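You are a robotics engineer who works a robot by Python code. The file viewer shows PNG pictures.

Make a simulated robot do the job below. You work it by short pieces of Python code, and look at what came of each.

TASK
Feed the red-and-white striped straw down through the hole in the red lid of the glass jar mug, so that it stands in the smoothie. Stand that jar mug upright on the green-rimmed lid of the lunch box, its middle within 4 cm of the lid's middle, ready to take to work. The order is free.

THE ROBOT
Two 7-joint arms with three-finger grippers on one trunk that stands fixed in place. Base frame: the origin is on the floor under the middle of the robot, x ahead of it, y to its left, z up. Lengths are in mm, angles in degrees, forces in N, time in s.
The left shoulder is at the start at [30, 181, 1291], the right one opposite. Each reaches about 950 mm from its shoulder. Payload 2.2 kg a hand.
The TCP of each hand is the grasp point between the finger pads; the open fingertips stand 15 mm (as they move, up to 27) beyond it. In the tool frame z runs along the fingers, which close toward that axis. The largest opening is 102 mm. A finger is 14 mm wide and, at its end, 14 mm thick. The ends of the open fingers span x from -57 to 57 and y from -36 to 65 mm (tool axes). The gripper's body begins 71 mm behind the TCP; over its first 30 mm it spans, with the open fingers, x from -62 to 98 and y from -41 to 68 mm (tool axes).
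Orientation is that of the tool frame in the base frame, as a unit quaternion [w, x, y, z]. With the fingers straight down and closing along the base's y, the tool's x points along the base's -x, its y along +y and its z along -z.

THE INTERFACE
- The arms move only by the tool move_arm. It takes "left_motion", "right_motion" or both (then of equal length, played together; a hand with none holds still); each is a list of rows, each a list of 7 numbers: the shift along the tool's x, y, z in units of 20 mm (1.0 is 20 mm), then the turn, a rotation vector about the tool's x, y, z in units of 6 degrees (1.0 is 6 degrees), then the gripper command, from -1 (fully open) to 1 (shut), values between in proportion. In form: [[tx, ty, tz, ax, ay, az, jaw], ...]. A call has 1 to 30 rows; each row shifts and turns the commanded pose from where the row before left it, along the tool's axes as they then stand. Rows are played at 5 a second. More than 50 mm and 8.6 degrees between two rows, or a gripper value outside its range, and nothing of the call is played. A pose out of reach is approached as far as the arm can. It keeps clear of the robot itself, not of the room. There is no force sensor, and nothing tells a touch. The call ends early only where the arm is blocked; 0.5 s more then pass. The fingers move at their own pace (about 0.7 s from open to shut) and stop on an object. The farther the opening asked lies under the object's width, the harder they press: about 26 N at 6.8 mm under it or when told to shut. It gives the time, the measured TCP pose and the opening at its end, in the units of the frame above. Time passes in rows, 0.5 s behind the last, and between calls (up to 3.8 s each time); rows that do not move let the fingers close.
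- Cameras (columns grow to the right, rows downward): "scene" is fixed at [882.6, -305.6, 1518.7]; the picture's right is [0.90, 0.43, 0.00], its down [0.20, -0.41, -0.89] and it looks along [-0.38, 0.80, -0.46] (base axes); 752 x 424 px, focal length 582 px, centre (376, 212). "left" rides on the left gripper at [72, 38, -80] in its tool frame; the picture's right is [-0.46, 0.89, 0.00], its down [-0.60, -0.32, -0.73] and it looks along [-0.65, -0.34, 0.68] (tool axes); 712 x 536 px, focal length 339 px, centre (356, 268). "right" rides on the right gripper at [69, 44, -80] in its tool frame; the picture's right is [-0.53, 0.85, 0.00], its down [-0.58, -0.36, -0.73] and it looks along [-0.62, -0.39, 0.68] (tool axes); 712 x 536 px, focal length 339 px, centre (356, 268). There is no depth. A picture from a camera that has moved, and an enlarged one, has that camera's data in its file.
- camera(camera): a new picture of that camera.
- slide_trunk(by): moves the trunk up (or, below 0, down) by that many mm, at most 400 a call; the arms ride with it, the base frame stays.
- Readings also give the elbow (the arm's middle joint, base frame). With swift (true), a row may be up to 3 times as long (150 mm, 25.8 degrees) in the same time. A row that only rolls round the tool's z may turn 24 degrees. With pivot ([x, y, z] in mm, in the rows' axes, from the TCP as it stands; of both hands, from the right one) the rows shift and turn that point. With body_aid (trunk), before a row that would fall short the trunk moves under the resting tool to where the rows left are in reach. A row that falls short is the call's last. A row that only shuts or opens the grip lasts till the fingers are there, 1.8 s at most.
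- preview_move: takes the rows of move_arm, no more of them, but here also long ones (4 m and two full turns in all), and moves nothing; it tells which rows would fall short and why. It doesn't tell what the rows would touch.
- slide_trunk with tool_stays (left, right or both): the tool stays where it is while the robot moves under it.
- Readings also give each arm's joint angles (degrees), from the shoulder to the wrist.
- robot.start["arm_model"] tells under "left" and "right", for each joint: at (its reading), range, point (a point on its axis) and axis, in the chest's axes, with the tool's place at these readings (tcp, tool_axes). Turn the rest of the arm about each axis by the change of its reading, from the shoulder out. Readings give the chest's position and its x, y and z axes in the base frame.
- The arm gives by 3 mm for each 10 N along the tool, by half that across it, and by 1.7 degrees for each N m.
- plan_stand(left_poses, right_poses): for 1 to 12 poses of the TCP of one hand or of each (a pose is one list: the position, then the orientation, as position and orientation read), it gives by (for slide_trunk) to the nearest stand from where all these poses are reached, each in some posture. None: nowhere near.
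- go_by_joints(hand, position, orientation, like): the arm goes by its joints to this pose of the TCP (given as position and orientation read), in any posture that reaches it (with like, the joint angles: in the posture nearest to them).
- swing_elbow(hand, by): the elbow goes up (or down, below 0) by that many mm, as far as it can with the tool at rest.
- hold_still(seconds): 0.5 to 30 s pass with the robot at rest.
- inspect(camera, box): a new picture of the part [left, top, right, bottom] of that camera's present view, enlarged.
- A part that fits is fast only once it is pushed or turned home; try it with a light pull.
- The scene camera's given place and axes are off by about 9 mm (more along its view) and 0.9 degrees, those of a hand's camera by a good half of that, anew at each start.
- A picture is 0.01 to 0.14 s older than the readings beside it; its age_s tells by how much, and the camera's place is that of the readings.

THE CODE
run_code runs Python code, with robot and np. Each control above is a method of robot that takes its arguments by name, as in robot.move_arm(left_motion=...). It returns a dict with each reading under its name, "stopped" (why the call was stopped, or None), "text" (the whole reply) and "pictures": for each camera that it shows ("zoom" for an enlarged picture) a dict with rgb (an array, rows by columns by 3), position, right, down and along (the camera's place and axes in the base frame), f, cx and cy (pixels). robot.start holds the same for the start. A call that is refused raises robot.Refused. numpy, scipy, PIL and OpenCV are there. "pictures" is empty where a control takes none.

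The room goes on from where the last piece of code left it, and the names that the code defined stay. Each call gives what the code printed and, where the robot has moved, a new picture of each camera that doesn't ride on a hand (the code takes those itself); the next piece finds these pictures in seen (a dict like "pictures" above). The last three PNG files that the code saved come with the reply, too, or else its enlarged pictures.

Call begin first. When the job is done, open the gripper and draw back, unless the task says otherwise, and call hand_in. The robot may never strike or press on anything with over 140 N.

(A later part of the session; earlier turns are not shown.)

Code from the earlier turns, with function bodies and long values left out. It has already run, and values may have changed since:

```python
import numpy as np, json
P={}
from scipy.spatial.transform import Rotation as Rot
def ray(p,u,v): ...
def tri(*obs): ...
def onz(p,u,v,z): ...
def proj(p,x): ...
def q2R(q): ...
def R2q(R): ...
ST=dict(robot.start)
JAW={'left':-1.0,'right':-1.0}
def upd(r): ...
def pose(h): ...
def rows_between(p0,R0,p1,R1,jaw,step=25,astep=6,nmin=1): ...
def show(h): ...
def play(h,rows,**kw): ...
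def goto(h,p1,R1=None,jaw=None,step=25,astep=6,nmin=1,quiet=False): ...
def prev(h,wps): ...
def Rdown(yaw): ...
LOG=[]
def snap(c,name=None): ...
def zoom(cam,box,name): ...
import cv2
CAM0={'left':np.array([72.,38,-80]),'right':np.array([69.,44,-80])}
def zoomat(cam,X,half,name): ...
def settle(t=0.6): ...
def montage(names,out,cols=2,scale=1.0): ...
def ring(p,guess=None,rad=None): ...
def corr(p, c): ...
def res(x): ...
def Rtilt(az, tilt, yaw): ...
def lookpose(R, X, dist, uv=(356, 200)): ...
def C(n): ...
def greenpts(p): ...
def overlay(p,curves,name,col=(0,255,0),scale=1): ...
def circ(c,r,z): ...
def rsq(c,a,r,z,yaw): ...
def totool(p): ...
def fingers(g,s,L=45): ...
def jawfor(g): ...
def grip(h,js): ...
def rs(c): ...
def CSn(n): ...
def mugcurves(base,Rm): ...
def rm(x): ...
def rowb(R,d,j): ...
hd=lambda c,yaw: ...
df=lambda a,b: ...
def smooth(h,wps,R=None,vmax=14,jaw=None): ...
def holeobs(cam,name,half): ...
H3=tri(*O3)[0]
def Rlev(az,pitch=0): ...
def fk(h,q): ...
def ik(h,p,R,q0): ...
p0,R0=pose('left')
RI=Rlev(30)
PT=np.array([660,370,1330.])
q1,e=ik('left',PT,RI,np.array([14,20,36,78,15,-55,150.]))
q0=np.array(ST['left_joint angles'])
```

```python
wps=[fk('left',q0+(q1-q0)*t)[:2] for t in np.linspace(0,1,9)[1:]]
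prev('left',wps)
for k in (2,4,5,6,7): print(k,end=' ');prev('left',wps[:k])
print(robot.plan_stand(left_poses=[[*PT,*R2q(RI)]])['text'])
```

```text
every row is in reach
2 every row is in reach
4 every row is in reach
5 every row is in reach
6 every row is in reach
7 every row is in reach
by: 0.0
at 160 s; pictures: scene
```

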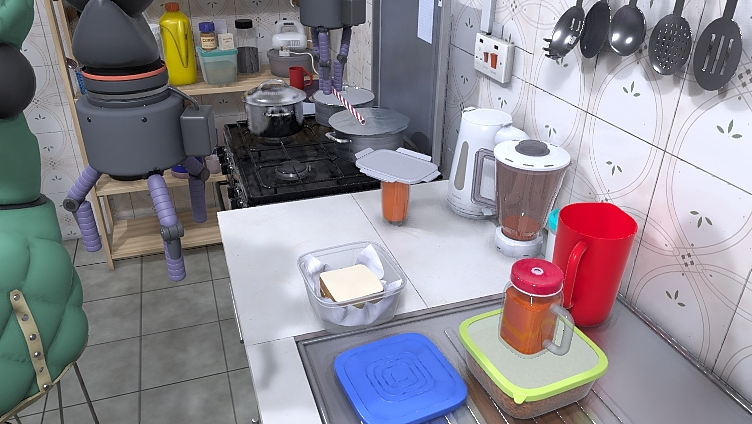

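```python
for p,R in wps:
    r=goto('left',p,R,astep=6)
    if r['stopped']:break
settle();snap('left','T7')
def lookR(X,az,el,dist,uv=(356,200),roll=0):
    al=np.array([-0.62,-0.39,0.68]);ri=np.array([-0.53,0.85,0]);dn=np.array([-0.58,-0.36,-0.73])
    d=al+ri*(uv[0]-356)/339+dn*(uv[1]-268)/339;d/=np.linalg.norm(d)
    r_=ri-d*(ri@d);r_/=np.linalg.norm(r_)
    a,e=np.radians([az,el]);D=np.array([np.cos(e)*np.cos(a),np.cos(e)*np.sin(a),-np.sin(e)])
    Rr=np.array([-np.sin(a),np.cos(a),0]);Rr=Rot.from_rotvec(D*np.radians(roll)).apply(Rr)
    R=np.stack([D,Rr,np.cross(D,Rr)],1)@np.stack([d,r_,np.cross(d,r_)],1).T
    cam=X-D*dist
    return cam-R@CAM0['right'],R
for az,el,dist in [(45,15,330),(35,15,300),(25,10,280),(40,10,260)]:
    p,R=lookR(H3+[0,0,20],az,el,dist);print(az,p,R[:,2],'wrist',p-228*R[:,2]);prev('right',[(p,R)])
```

```text
left p [ 486.8  442.7 1266.1] x [-0.92  0.32 -0.24] z [ 0.25 -0.02 -0.97] gap 10.8 q [24.4, 0.6, 17.3, 91.3, -13.7, 50.3, -39.1] elb [116.2, 339.2, 1612.1] t 161.6 stop None
left p [ 546.9  414.1 1258.7] x [-0.88 -0.16 -0.45] z [ 0.46 -0.03 -0.89] gap 10.8 q [22.0, 0.8, 20.9, 91.9, -8.3, 34.4, -12.8] elb [130.8, 338.5, 1604.3] t 163.3 stop None
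left p [ 600.3  393.1 1265.7] x [-0.61 -0.62 -0.49] z [ 0.64 -0.02 -0.77] gap 10.8 q [19.6, 1.5, 24.1, 91.6, -2.3, 19.1, 12.9] elb [142.1, 335.3, 1599.7] t 165.2 stop None
left p [ 640.2  375.1 1275.9] x [-0.2  -0.93 -0.3 ] z [ 0.79  0.04 -0.61] gap 10.8 q [17.0, 2.5, 26.4, 93.1, 0.7, 2.1, 42.1] elb [157.2, 332.0, 1590.4] t 167.1 stop None
left p [ 667.9  368.  1289.3] x [ 0.17 -0.98  0.09] z [ 0.88  0.11 -0.46] gap 10.8 q [14.7, 6.3, 23.2, 97.0, 6.8, -13.7, 67.7] elb [169.7, 332.0, 1587.6] t 168.8 stop None
left p [ 679.2  365.2 1304.5] x [ 0.36 -0.77  0.52] z [ 0.93  0.23 -0.29] gap 10.8 q [12.1, 6.2, 27.7, 96.8, 13.6, -30.0, 92.8] elb [181.2, 323.6, 1581.3] t 170.6 stop None
left p [ 676.4  367.2 1320.5] x [ 0.29 -0.39  0.87] z [ 0.92  0.36 -0.14] gap 10.8 q [9.6, 5.7, 32.4, 96.2, 19.0, -45.6, 119.9] elb [192.5, 316.1, 1572.6] t 172.4 stop None
left p [ 660.6  369.1 1328.9] x [-0. -0.  1.] z [0.86 0.5  0.  ] gap 10.8 q [7.2, 5.6, 37.7, 95.1, 23.9, -61.5, 146.6] elb [202.0, 304.6, 1561.5] t 174.1 stop None
45 [ 638.42  275.8  1151.9 ] [ 0.45  0.45 -0.77] wrist [ 536.88  173.44 1328.53]
every row is in reach
35 [ 639.15  319.71 1144.13] [ 0.52  0.36 -0.77] wrist [ 521.38  236.54 1320.76]
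right hand would fall short: row 3, 4 (row 3: the arm would meet the other arm; short by 19.0 mm and 4.0 degrees; the last pose is in reach with the trunk moved by 100.0 mm; with body_aid the robot looks for a place from which the rows are in reach)
25 [ 636.89  352.33 1125.08] [ 0.63  0.3  -0.72] wrist [ 493.01  284.6  1288.47]
right hand would fall short: row 3, 4 (row 3: the arm would meet the other arm; short by 83.0 mm and 16.0 degrees; the last pose is in reach with the trunk moved by 100.0 mm; with body_aid the robot looks for a place from which the rows are in reach)
40 [ 674.71  329.54 1121.61] [ 0.53  0.45 -0.72] wrist [ 553.26  226.88 1285.  ]
right hand would fall short: row 5 (row 5: the arm would meet the other arm; short by 67.0 mm and 14.0 degrees; the last pose is in reach with the trunk moved by 50.0 mm; with body_aid the robot looks for a place from which the rows are in reach)
at 175 s; pictures: scene, T7.png
```

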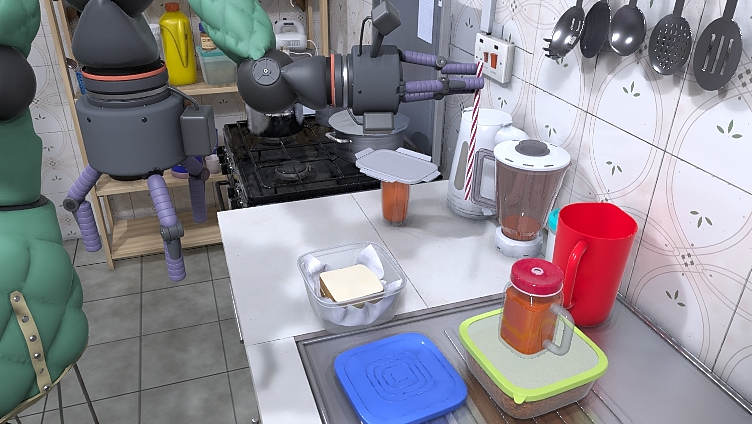

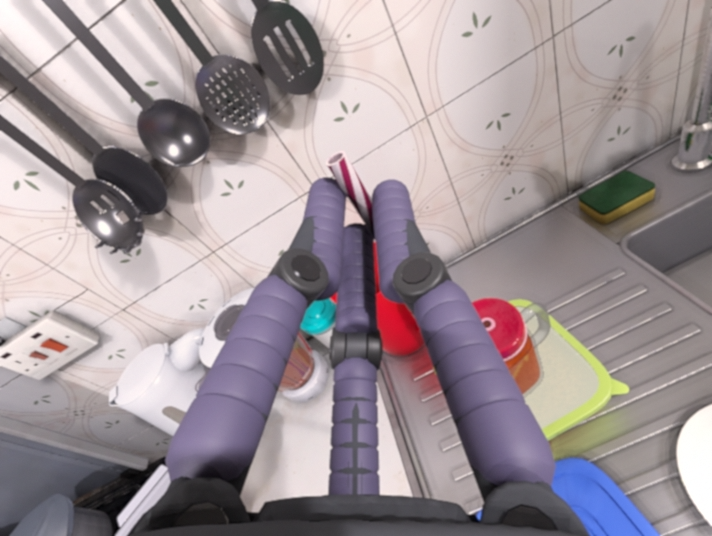

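```python
RI=Rlev(24)
TIP=np.array([-161,3,23.3])   # straw tip in tool frame (first guess)
pT=H3+[0,0,40]-RI@TIP;print(pT)
prev('left',[(pT+[0,0,50],RI),(pT,RI),(pT-[0,0,165],RI)])
goto('left',pT+[0,0,50],RI,step=20,astep=3)
goto('left',pT,RI,step=12);settle();show('left')
pR,RR=lookR(H3+[0,0,20],50,12,400);print(pR,RR[:,2],pR-228*RR[:,2]);prev('right',[(pR,RR)])
```

```text
[ 760.38  414.19 1257.72]
every row is in reach
left p [ 759.2  415.3 1306.9] x [0. 0. 1.] z [ 0.91  0.41 -0.  ] gap 10.8 q [13.4, 21.2, 31.8, 76.6, 12.6, -48.5, 151.9] elb [261.7, 320.9, 1511.0] t 176.6 stop None
left p [ 761.2  415.4 1258. ] x [0. 0. 1.] z [ 0.92  0.4  -0.  ] gap 10.8 q [15.2, 25.2, 33.8, 74.8, 9.1, -52.2, 155.0] elb [283.3, 326.3, 1489.6] t 178.1 stop None
left p [ 761.7  415.3 1258.1] x [0. 0. 1.] z [ 0.92  0.4  -0.  ] gap 10.8 q [15.2, 25.3, 33.7, 74.7, 9.2, -52.1, 155.0] elb [283.3, 326.3, 1489.6] t 178.7 stop None
[ 605.26  208.51 1155.63] [ 0.43  0.52 -0.74] [ 507.22   90.76 1324.47]
every row is in reach
at 179 s; pictures: scene
```

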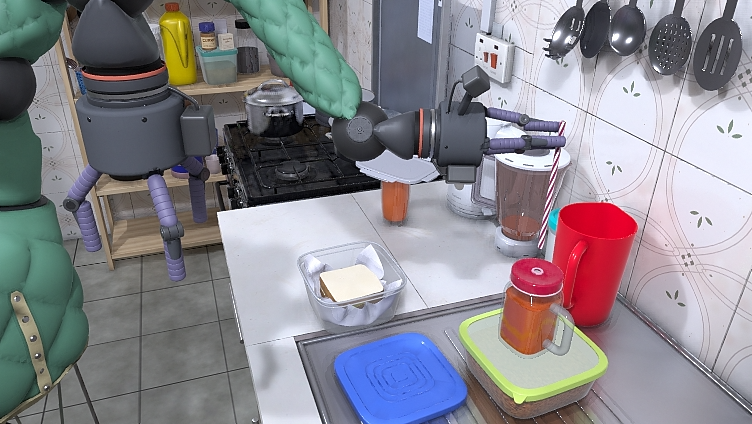

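```python
pR,RR=lookR(H3+[0,0,20],52,11,450);print(pR)
goto('right',pR,RR,step=15,astep=5);settle();show('right');show('left')
snap('right','R0')
zoomat('right',H3+[0,0,20],45,'RZ');zoomat('scene',H3+[0,0,20],36,'SZ')
```

```text
[ 581.74  162.71 1160.33]
right p [ 581.5  162.8 1161. ] x [ 0.04 -0.81 -0.59] z [ 0.42  0.55 -0.73] gap 99.9 q [-25.8, 29.0, 31.1, 84.9, 30.3, 6.3, -92.1] elb [275.1, -147.8, 1542.2] t 183.2 stop None
right p [ 581.4  162.7 1161.1] x [ 0.04 -0.81 -0.59] z [ 0.42  0.55 -0.73] gap 99.9 q [-25.8, 29.0, 31.2, 84.9, 30.2, 6.3, -92.1] elb [275.1, -147.8, 1542.2] t 183.8 stop None
left p [ 761.7  415.4 1258.1] x [0. 0. 1.] z [ 0.92  0.4  -0.  ] gap 10.8 q [15.2, 25.3, 33.7, 74.8, 9.2, -52.2, 154.9] elb [283.3, 326.3, 1489.6] t 183.8 stop None
at 184 s; pictures: scene, R0.png, RZ.png, SZ.png
```

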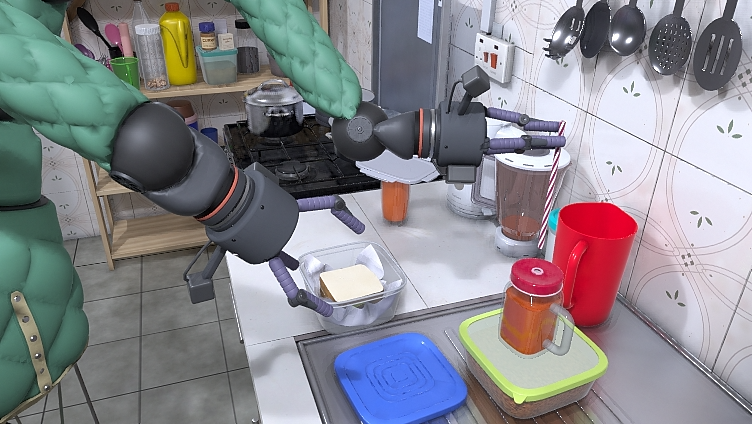

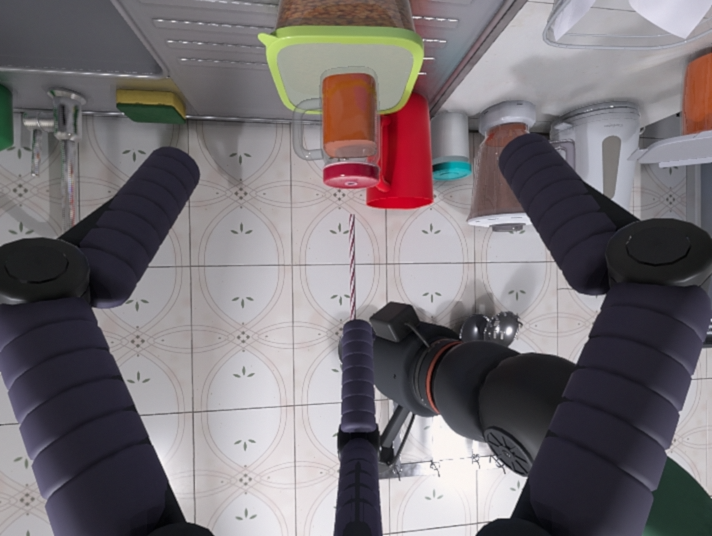

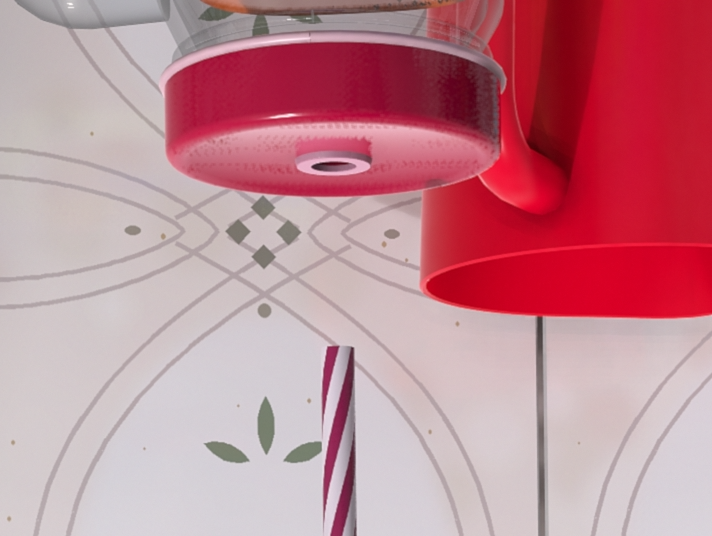

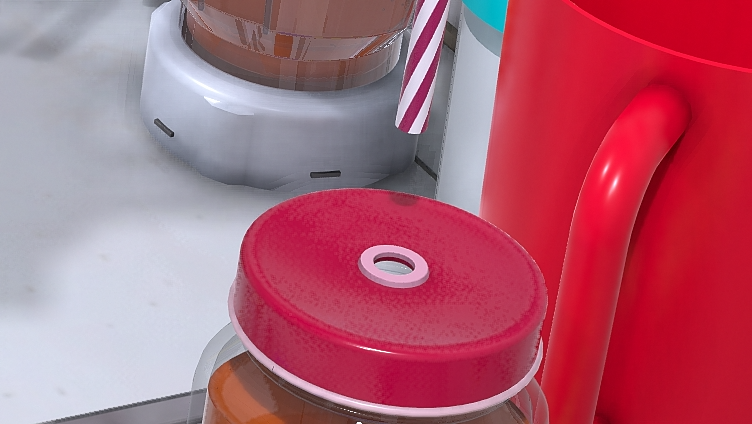

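```python
def aim(p,u,v,X):
    o,d=ray(p,u,v);t=X-o;t/=np.linalg.norm(t);ax=np.cross(d,t)
    Rr=Rot.from_rotvec(ax).as_matrix();q=dict(p)
    for k in('right','down','along'):q[k]=Rr@p[k]
    return q,Rr
HR=(333.3,166.3);HS=(394.3,264.3)
qr,Rr_=aim(P['RZ'],*HR,H3);qs,Rs_=aim(CSn('SZ'),*HS,H3)
print(np.degrees(Rot.from_matrix(Rr_).as_rotvec()),np.degrees(Rot.from_matrix(Rs_).as_rotvec()))
tip,e=tri((qr,339.5,348.5),(qs,411,126));print(tip-H3,e)
t,R=pose('left');print('tip in tool',R.T@(tip-t))
def fixr(p):
    q=dict(p)
    for k in('right','down','along'):q[k]=Rr_@p[k]
    return q
def fixs(p):
    q=CSn(p)
    for k in('right','down','along'):q[k]=Rs_@q[k]
    return q
a=zoomat('right',H3+[0,0,90],75,'RZ2');b=zoomat('scene',H3+[0,0,100],85,'SZ2')
vl=[[H3,H3+[0,0,230]]]
montage([overlay(fixr(a),vl,None),overlay(fixs(b),vl,None)],'mH')
```

```text
[ 0.28 -0.05  0.56] [0.   0.   0.01]
[-1.66 -1.33 39.68] [0.54 0.54]
tip in tool [-161.65    3.89   20.05]
at 184 s; pictures: RZ2.png, SZ2.png, mH.png
```

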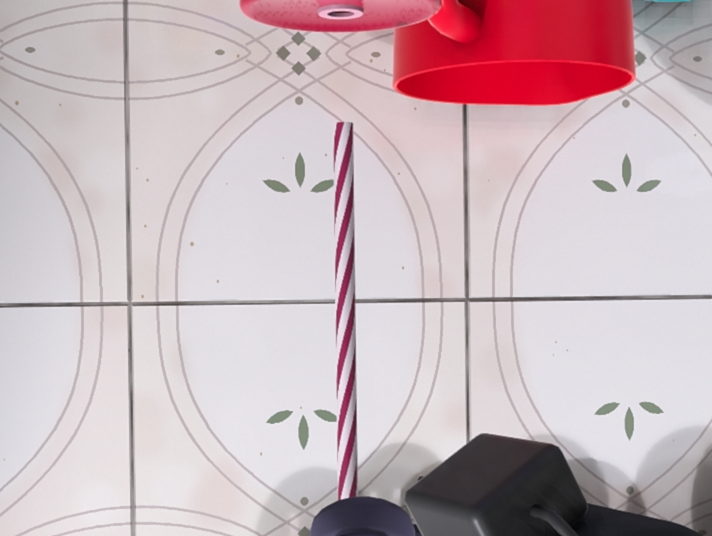

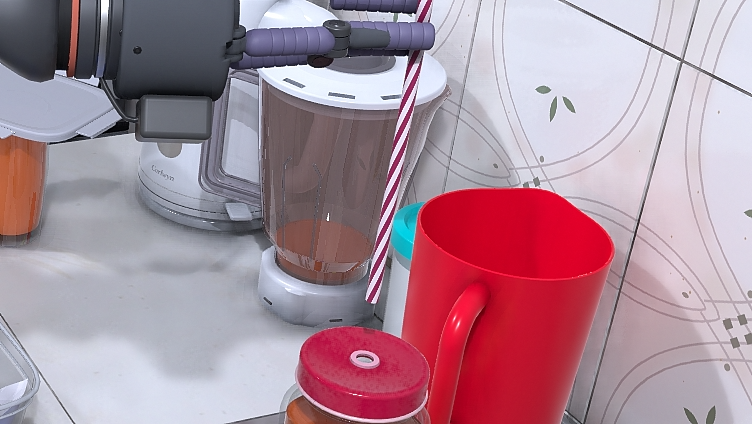

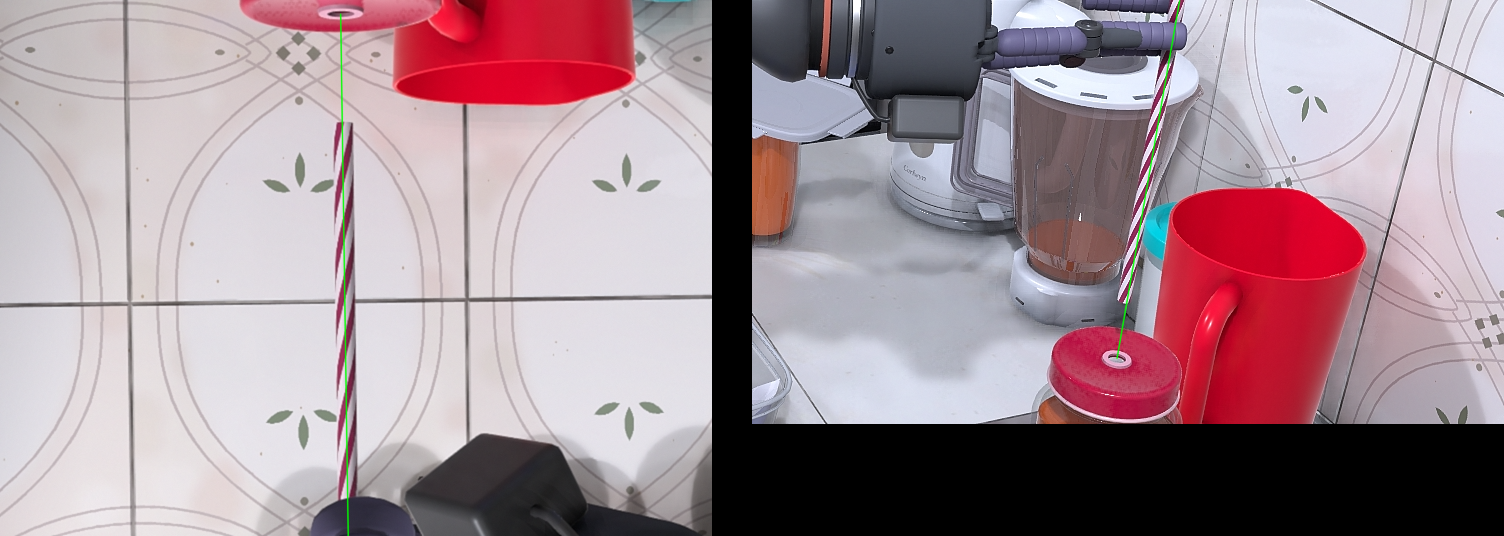

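```python
p0,R0=pose('left')
smooth('left',[p0+[1.6,0.8,-33.5]],vmax=6);settle(1);show('left')
def look2():
    a=zoomat('right',H3+[0,0,5],45,'RZ');b=zoomat('scene',H3+[0,0,5],36,'SZ')
    ims=[]
    for q in (fixr(a),fixs(b)):
        u,v=np.round(proj(q,H3)).astype(int)
        dv=-70 if q['f']>3000 else -50
        x0,y0=u-70,v+dv;print('crop origin',x0,y0,'pred hole',proj(q,H3))
        ims.append(cv2.resize(q['rgb'][y0:y0+120,x0:x0+140],None,fx=5,fy=5,interpolation=cv2.INTER_CUBIC))
        q['org']=(x0,y0);LOG.append(q)
    montage(ims,'mH')
    return LOG[-2],LOG[-1]
qr,qs=look2()
```

```text
left p [ 763.3  415.3 1225.5] x [0. 0. 1.] z [ 0.92  0.4  -0.  ] gap 10.8 q [16.4, 28.8, 34.6, 72.7, 7.5, -54.4, 156.4] elb [293.8, 326.2, 1464.0] t 187.1 stop None
crop origin 263 189 pred hole [333.11 238.56]
crop origin 333 141 pred hole [403.05 211.28]
at 187 s; pictures: scene, RZ.png, SZ.png, mH.png
```

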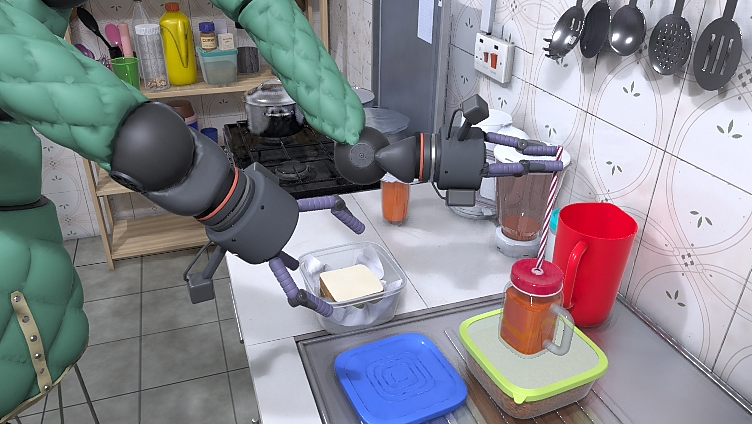

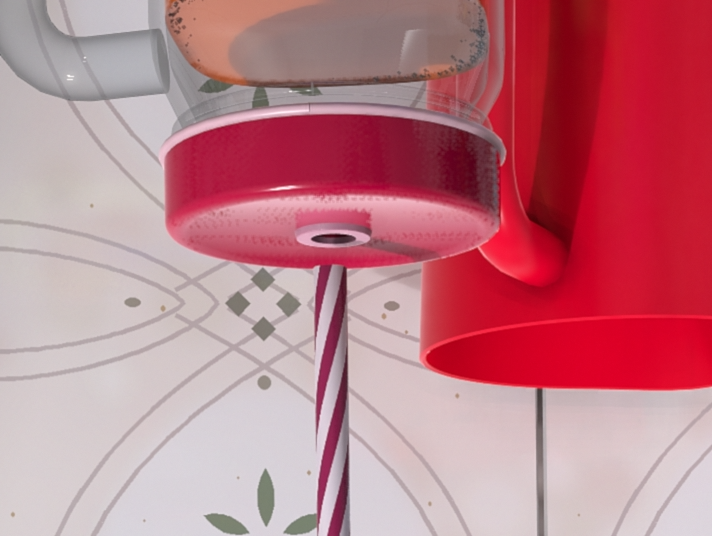

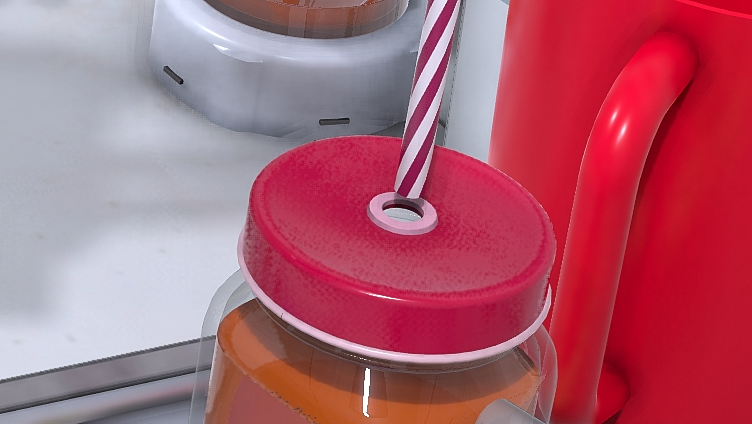

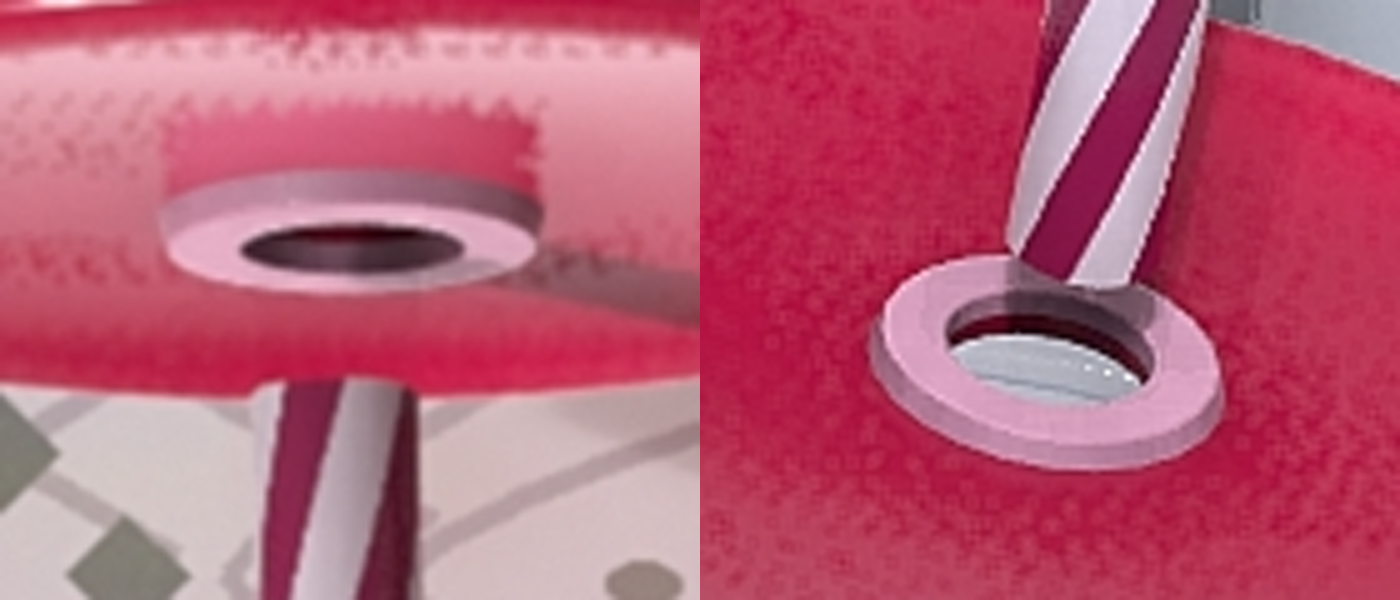

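```python
def cp(q,x,y): return (q,q['org'][0]+x/5,q['org'][1]+y/5)
h,eh=tri(cp(qr,352,248),cp(qs,1051-700,346))
t,et=tri(cp(qr,336,392),cp(qs,1083-700,244))
print(t-h,eh,et)
```

```text
[ 0.7  -0.38  6.27] [0.09 0.09] [0.11 0.11]
at 187 s; pictures: none, as the robot has not moved
```

```python
p0,R0=pose('left')
play('left',[rowb(R0,[-0.35,0.19,-2],JAW['left'])]*2);settle(1);show('left')
qr,qs=look2()
```

```text
left p [ 761.2  416.2 1221.3] x [0. 0. 1.] z [ 0.92  0.4  -0.  ] gap 10.8 q [16.6, 29.0, 34.8, 72.8, 7.2, -54.8, 156.7] elb [293.0, 326.5, 1463.1] t 188.8 stop None
crop origin 263 189 pred hole [333.11 238.56]
crop origin 333 141 pred hole [403.05 211.28]
at 189 s; pictures: scene, RZ.png, SZ.png, mH.png
```

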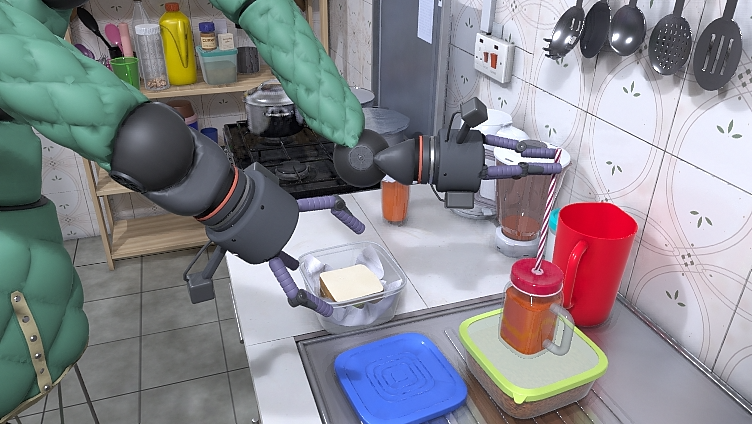

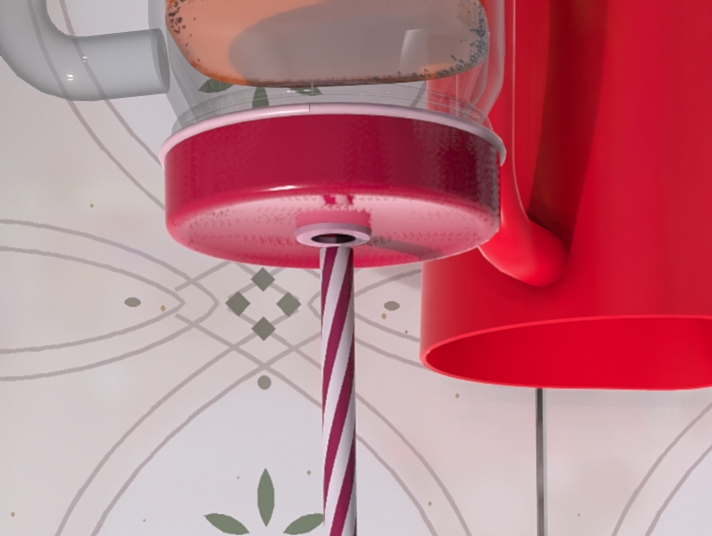

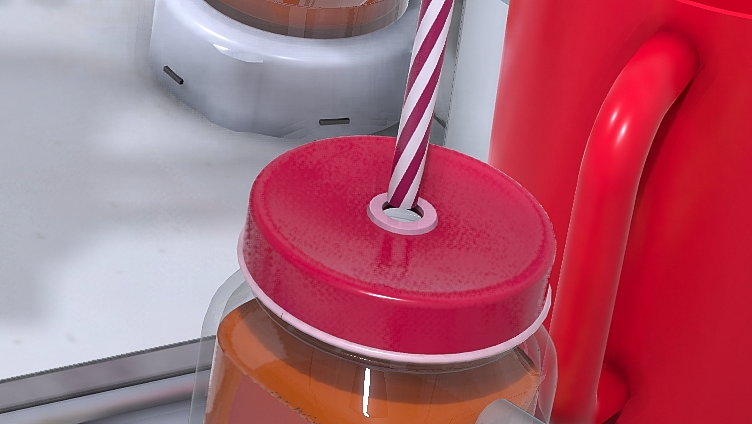

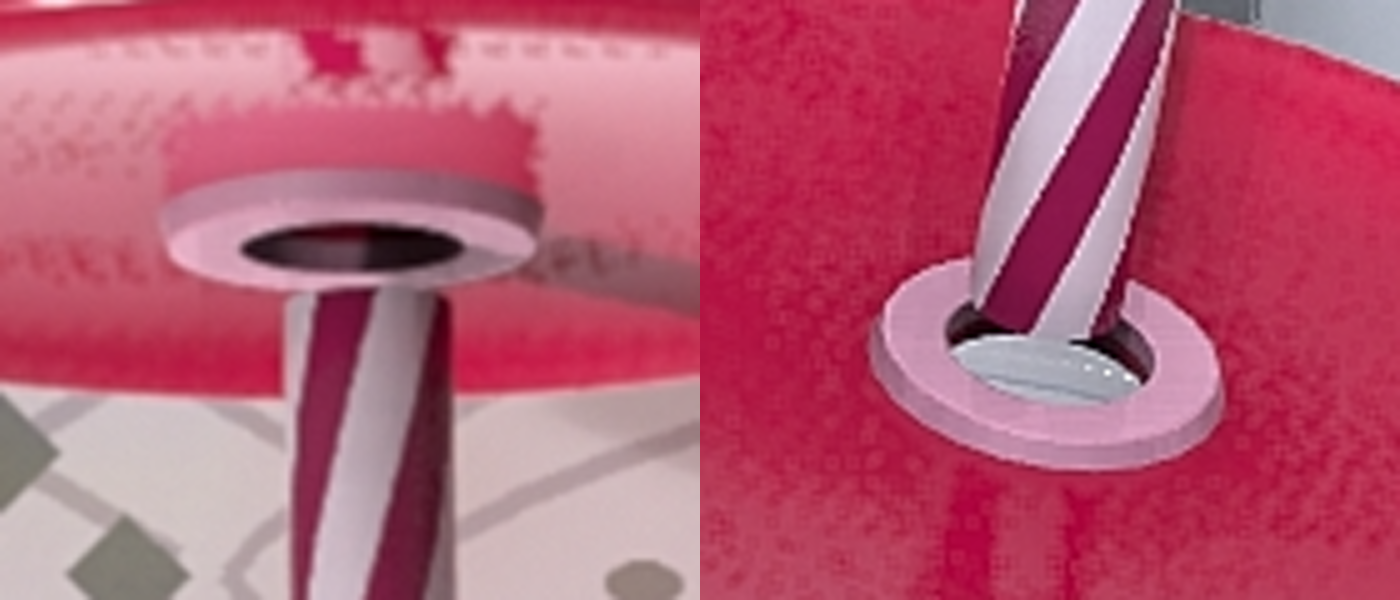

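```python
t,et=tri(cp(qr,368,305),cp(qs,1047-700,297));d=t-h;print(d,et)
p0,R0=pose('left')
play('left',[rowb(R0,[-d[0]*0.6,-d[1]*0.6,0],JAW['left'])]+[rowb(R0,[0,0,-1.4],JAW['left'])]*5);settle(1);show('left')
qr,qs=look2()
```

```text
[-0.62  0.26  2.51] [0.06 0.06]
left p [ 761.2  415.5 1214.3] x [0. 0. 1.] z [ 0.92  0.4  -0.  ] gap 10.8 q [16.8, 29.7, 35.0, 72.4, 6.9, -55.3, 156.9] elb [295.3, 325.1, 1455.4] t 191.3 stop None
crop origin 263 189 pred hole [333.11 238.56]
crop origin 333 141 pred hole [403.05 211.28]
at 191 s; pictures: scene, RZ.png, SZ.png, mH.png
```

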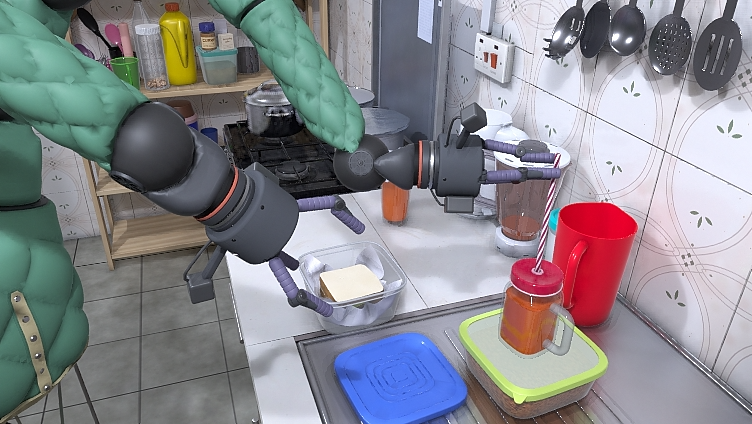

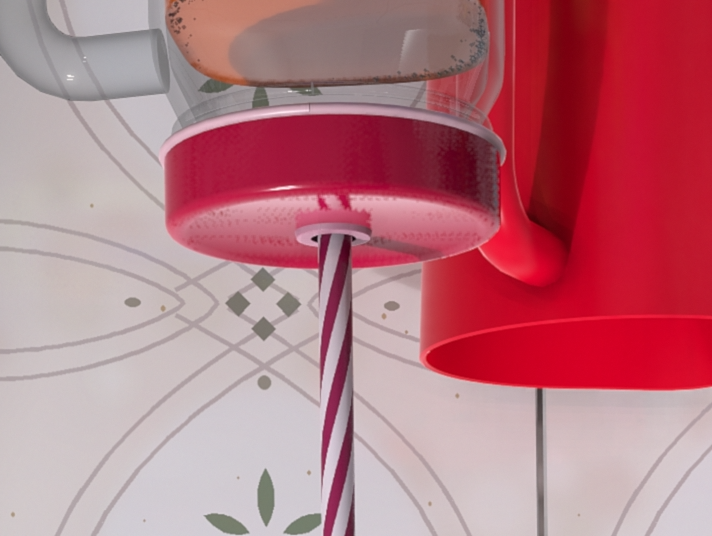

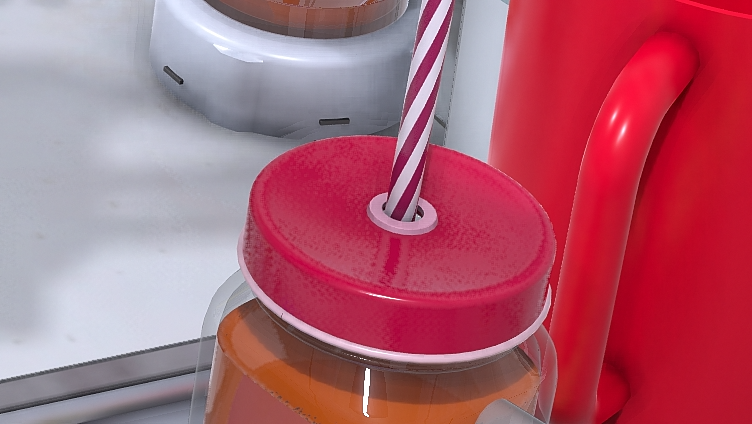

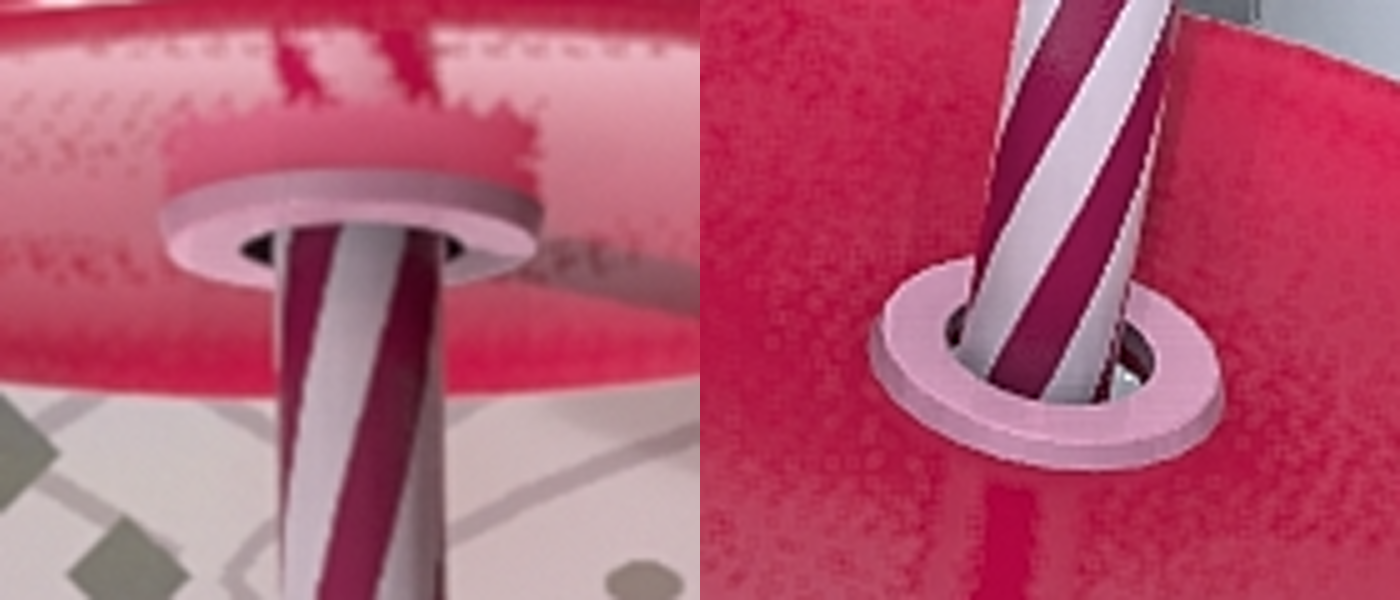

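```python
p0,R0=pose('left')
smooth('left',[p0+[0,0,-40]],vmax=4);settle(0.6);show('left')
qr,qs=look2()
```

```text
left p [ 761.5  415.1 1174.7] x [0. 0. 1.] z [ 0.91  0.41 -0.  ] gap 10.8 q [18.1, 34.2, 36.0, 69.8, 5.1, -58.0, 158.3] elb [309.3, 328.6, 1430.6] t 195.2 stop None
crop origin 263 188 pred hole [333.47 238.48]
crop origin 333 141 pred hole [403.05 211.28]
at 195 s; pictures: scene, RZ.png, SZ.png, mH.png
```

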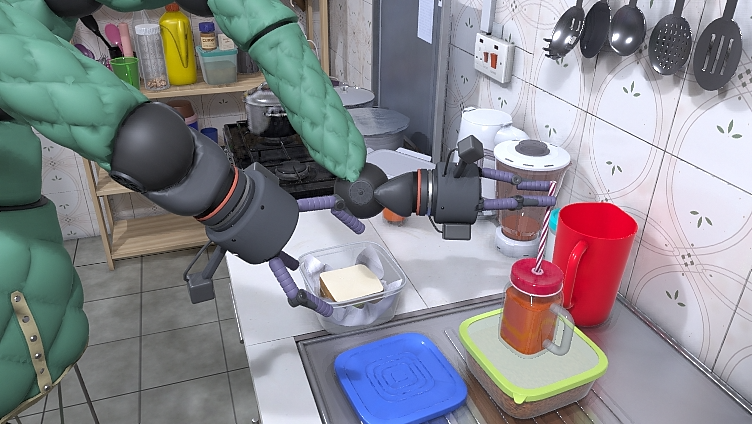

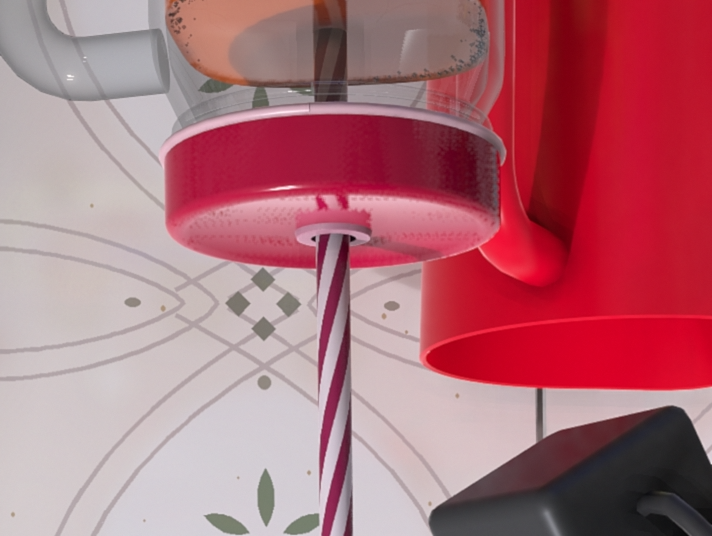

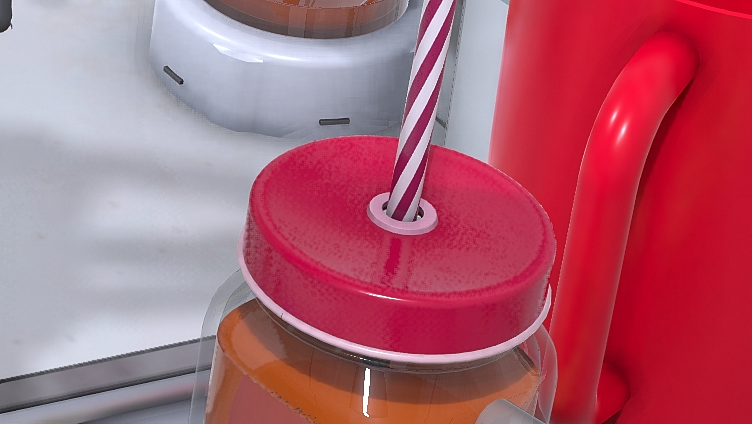

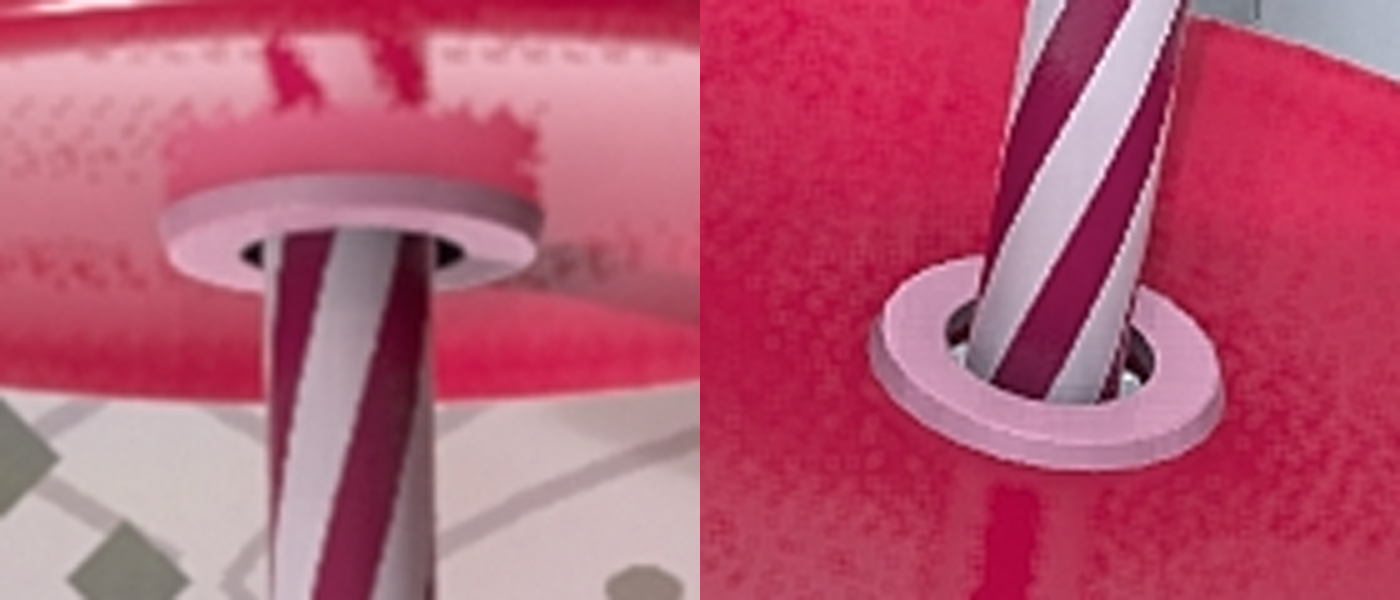

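```python
p0,R0=pose('left')
smooth('left',[p0+[-0.2,0,-38]],vmax=4);settle(0.6);show('left')
qr,qs=look2()
```

```text
left p [ 763.6  415.4 1136.7] x [0. 0. 1.] z [ 0.92  0.4  -0.  ] gap 10.8 q [19.4, 38.9, 36.4, 66.8, 3.5, -60.1, 159.5] elb [321.3, 328.8, 1402.5] t 199.0 stop None
crop origin 264 188 pred hole [333.51 237.9 ]
crop origin 333 141 pred hole [403.05 211.28]
at 199 s; pictures: scene, RZ.png, SZ.png, mH.png
```

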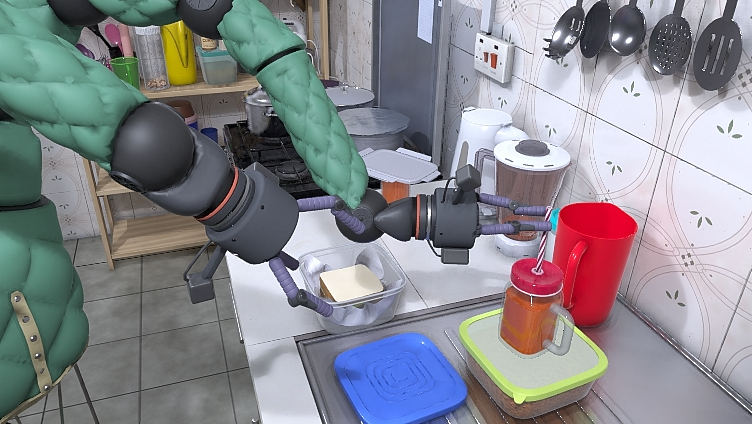

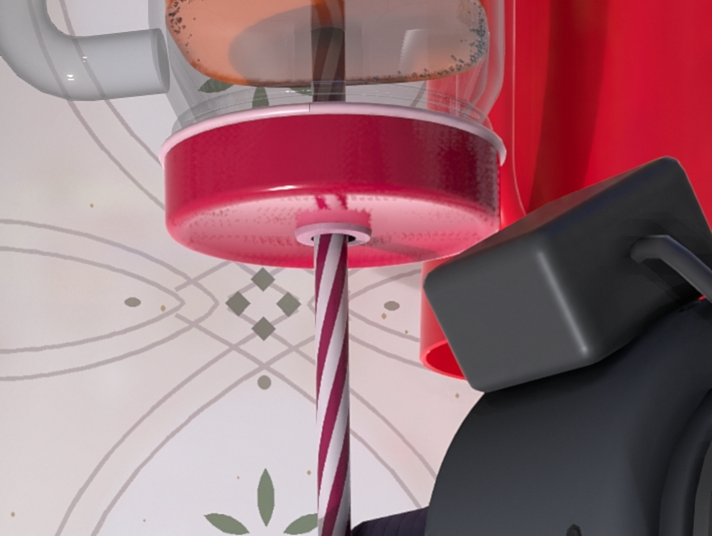

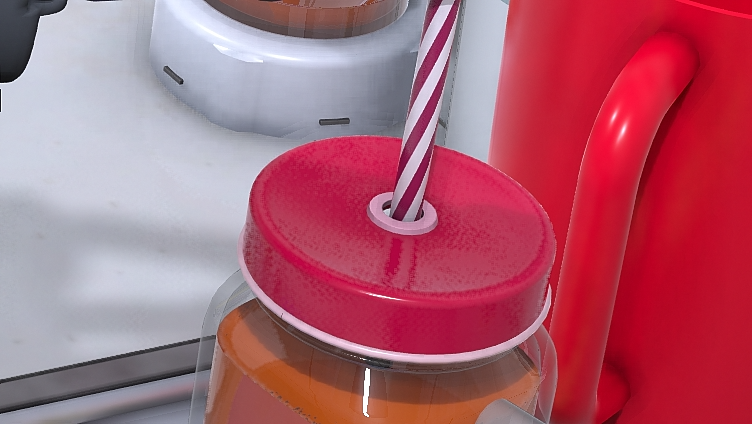

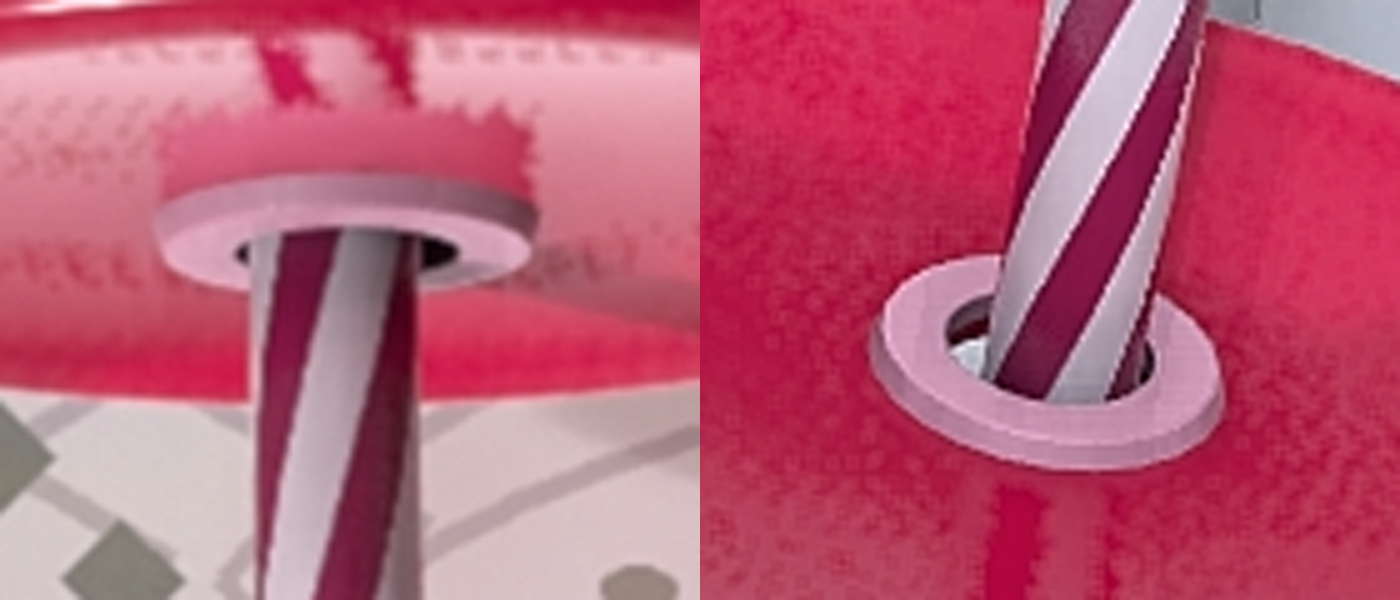

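```python
pr,Rr0=pose('right')
goto('right',pr+[-10,-50,10],Rr0,step=12)
p0,R0=pose('left')
smooth('left',[p0+[-0.7,-0.1,-5],p0+[-1.2,-0.3,-36]],vmax=4);settle(0.6);show('left')
qr,qs=look2()
zoomat('scene',H3-[0,0,30],70,'b')
```

```text
right p [ 572.   112.8 1171.1] x [ 0.04 -0.81 -0.59] z [ 0.42  0.55 -0.73] gap 99.9 q [-21.5, 18.5, 39.7, 85.1, 35.8, 9.1, -101.2] elb [250.7, -184.7, 1550.5] t 200.6 stop None
left p [ 760.6  414.9 1100.8] x [0. 0. 1.] z [ 0.92  0.4  -0.  ] gap 10.8 q [20.8, 45.3, 32.9, 66.7, 1.9, -63.0, 160.6] elb [334.1, 334.5, 1378.8] t 204.3 stop None
crop origin 266 186 pred hole [336.4  235.52]
crop origin 333 141 pred hole [403.05 211.28]
at 204 s; pictures: scene, SZ.png, mH.png, b.png
```

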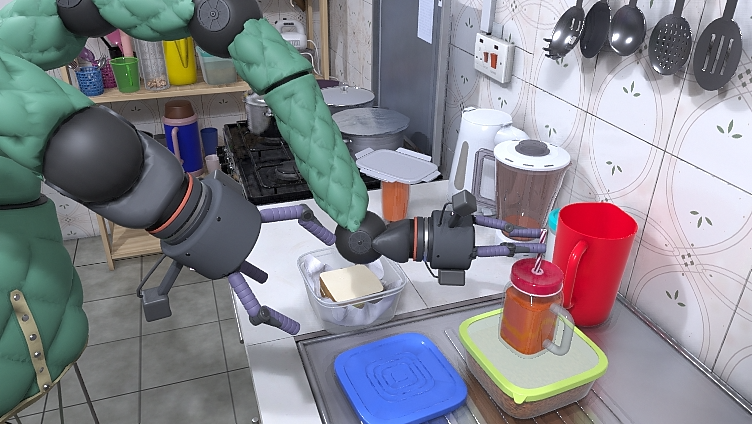

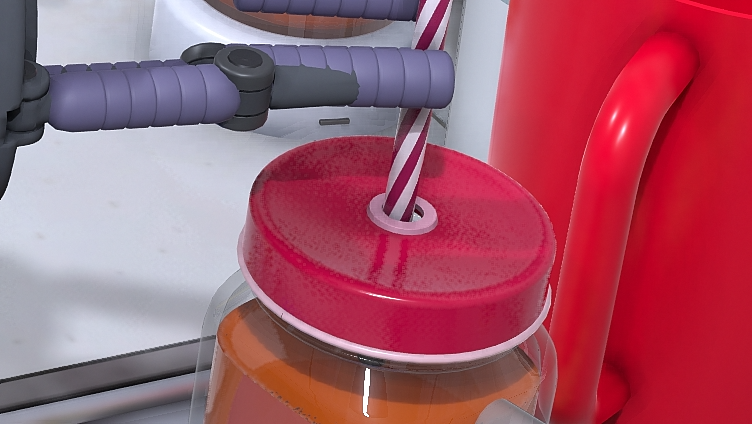

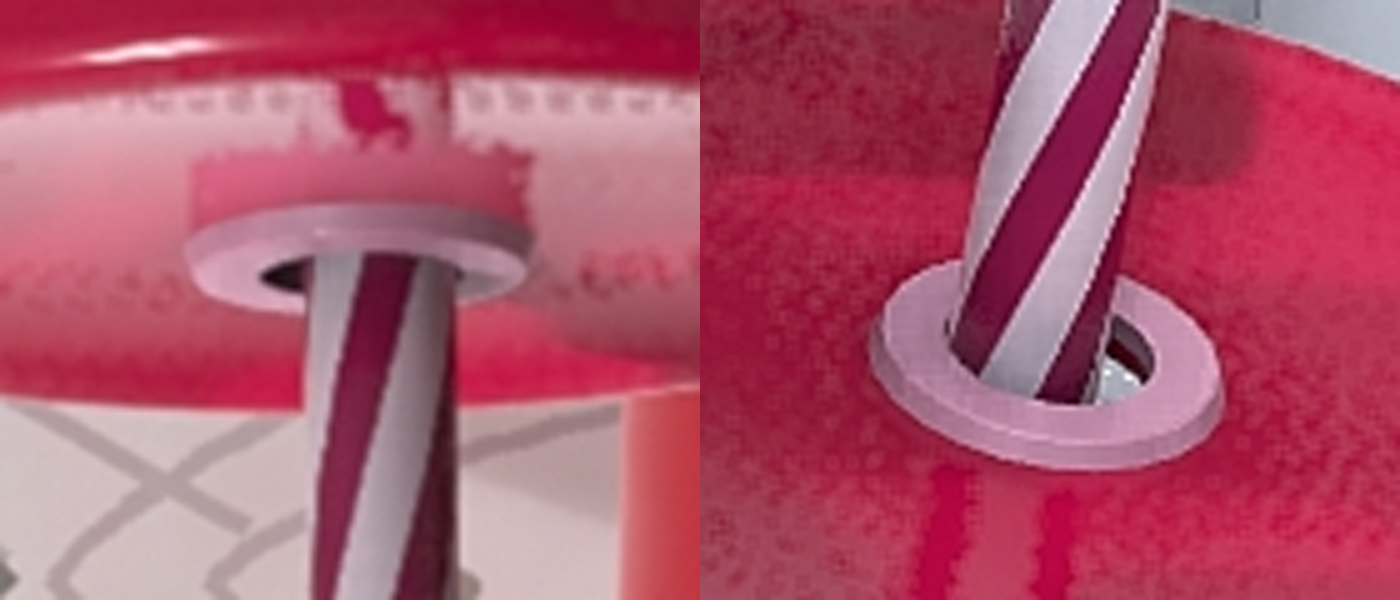

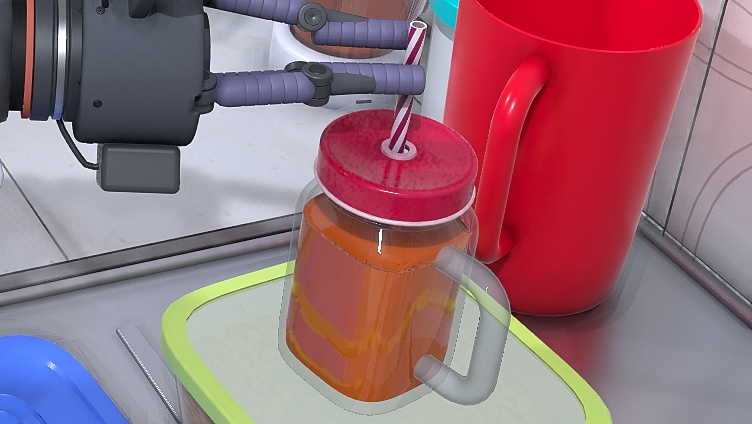

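```python
p0,R0=pose('left')
play('left',[rowb(R0,[0.3,0,-1.5],JAW['left'])]*2);settle(0.5);show('left')
a=zoomat('scene',H3+[0,0,25],45,'a')
grip('left',[jawfor(14),jawfor(19),jawfor(24),jawfor(24)]);settle(1)
b=zoomat('scene',H3+[0,0,25],45,'b')
p0,R0=pose('left')
smooth('left',[p0-60*R0[:,2]+[0,0,8]],vmax=8);settle(1);show('left')
c=zoomat('scene',H3+[0,0,25],45,'c')
montage(['a','b','c'],'mH')
```

```text
left p [ 760.7  416.3 1097.5] x [0.   0.01 1.  ] z [ 0.91  0.41 -0.01] gap 10.8 q [20.9, 45.8, 32.9, 66.4, 1.8, -63.1, 160.6] elb [333.0, 335.6, 1371.8] t 205.7 stop None
left p [ 760.8  416.5 1097.6] x [-0.01  0.    1.  ] z [0.92 0.4  0.01] gap 23.9 q [20.9, 46.0, 32.9, 66.2, 1.6, -63.5, 160.8] elb [335.0, 332.3, 1374.3] t 207.0 stop None
left p [ 707.3  390.5 1104.3] x [-0.  0.  1.] z [0.92 0.4  0.  ] gap 23.9 q [20.4, 37.3, 39.1, 76.6, 2.0, -71.4, 160.8] elb [315.7, 334.8, 1401.8] t 212.1 stop None
at 212 s; pictures: scene, b.png, c.png, mH.png
```

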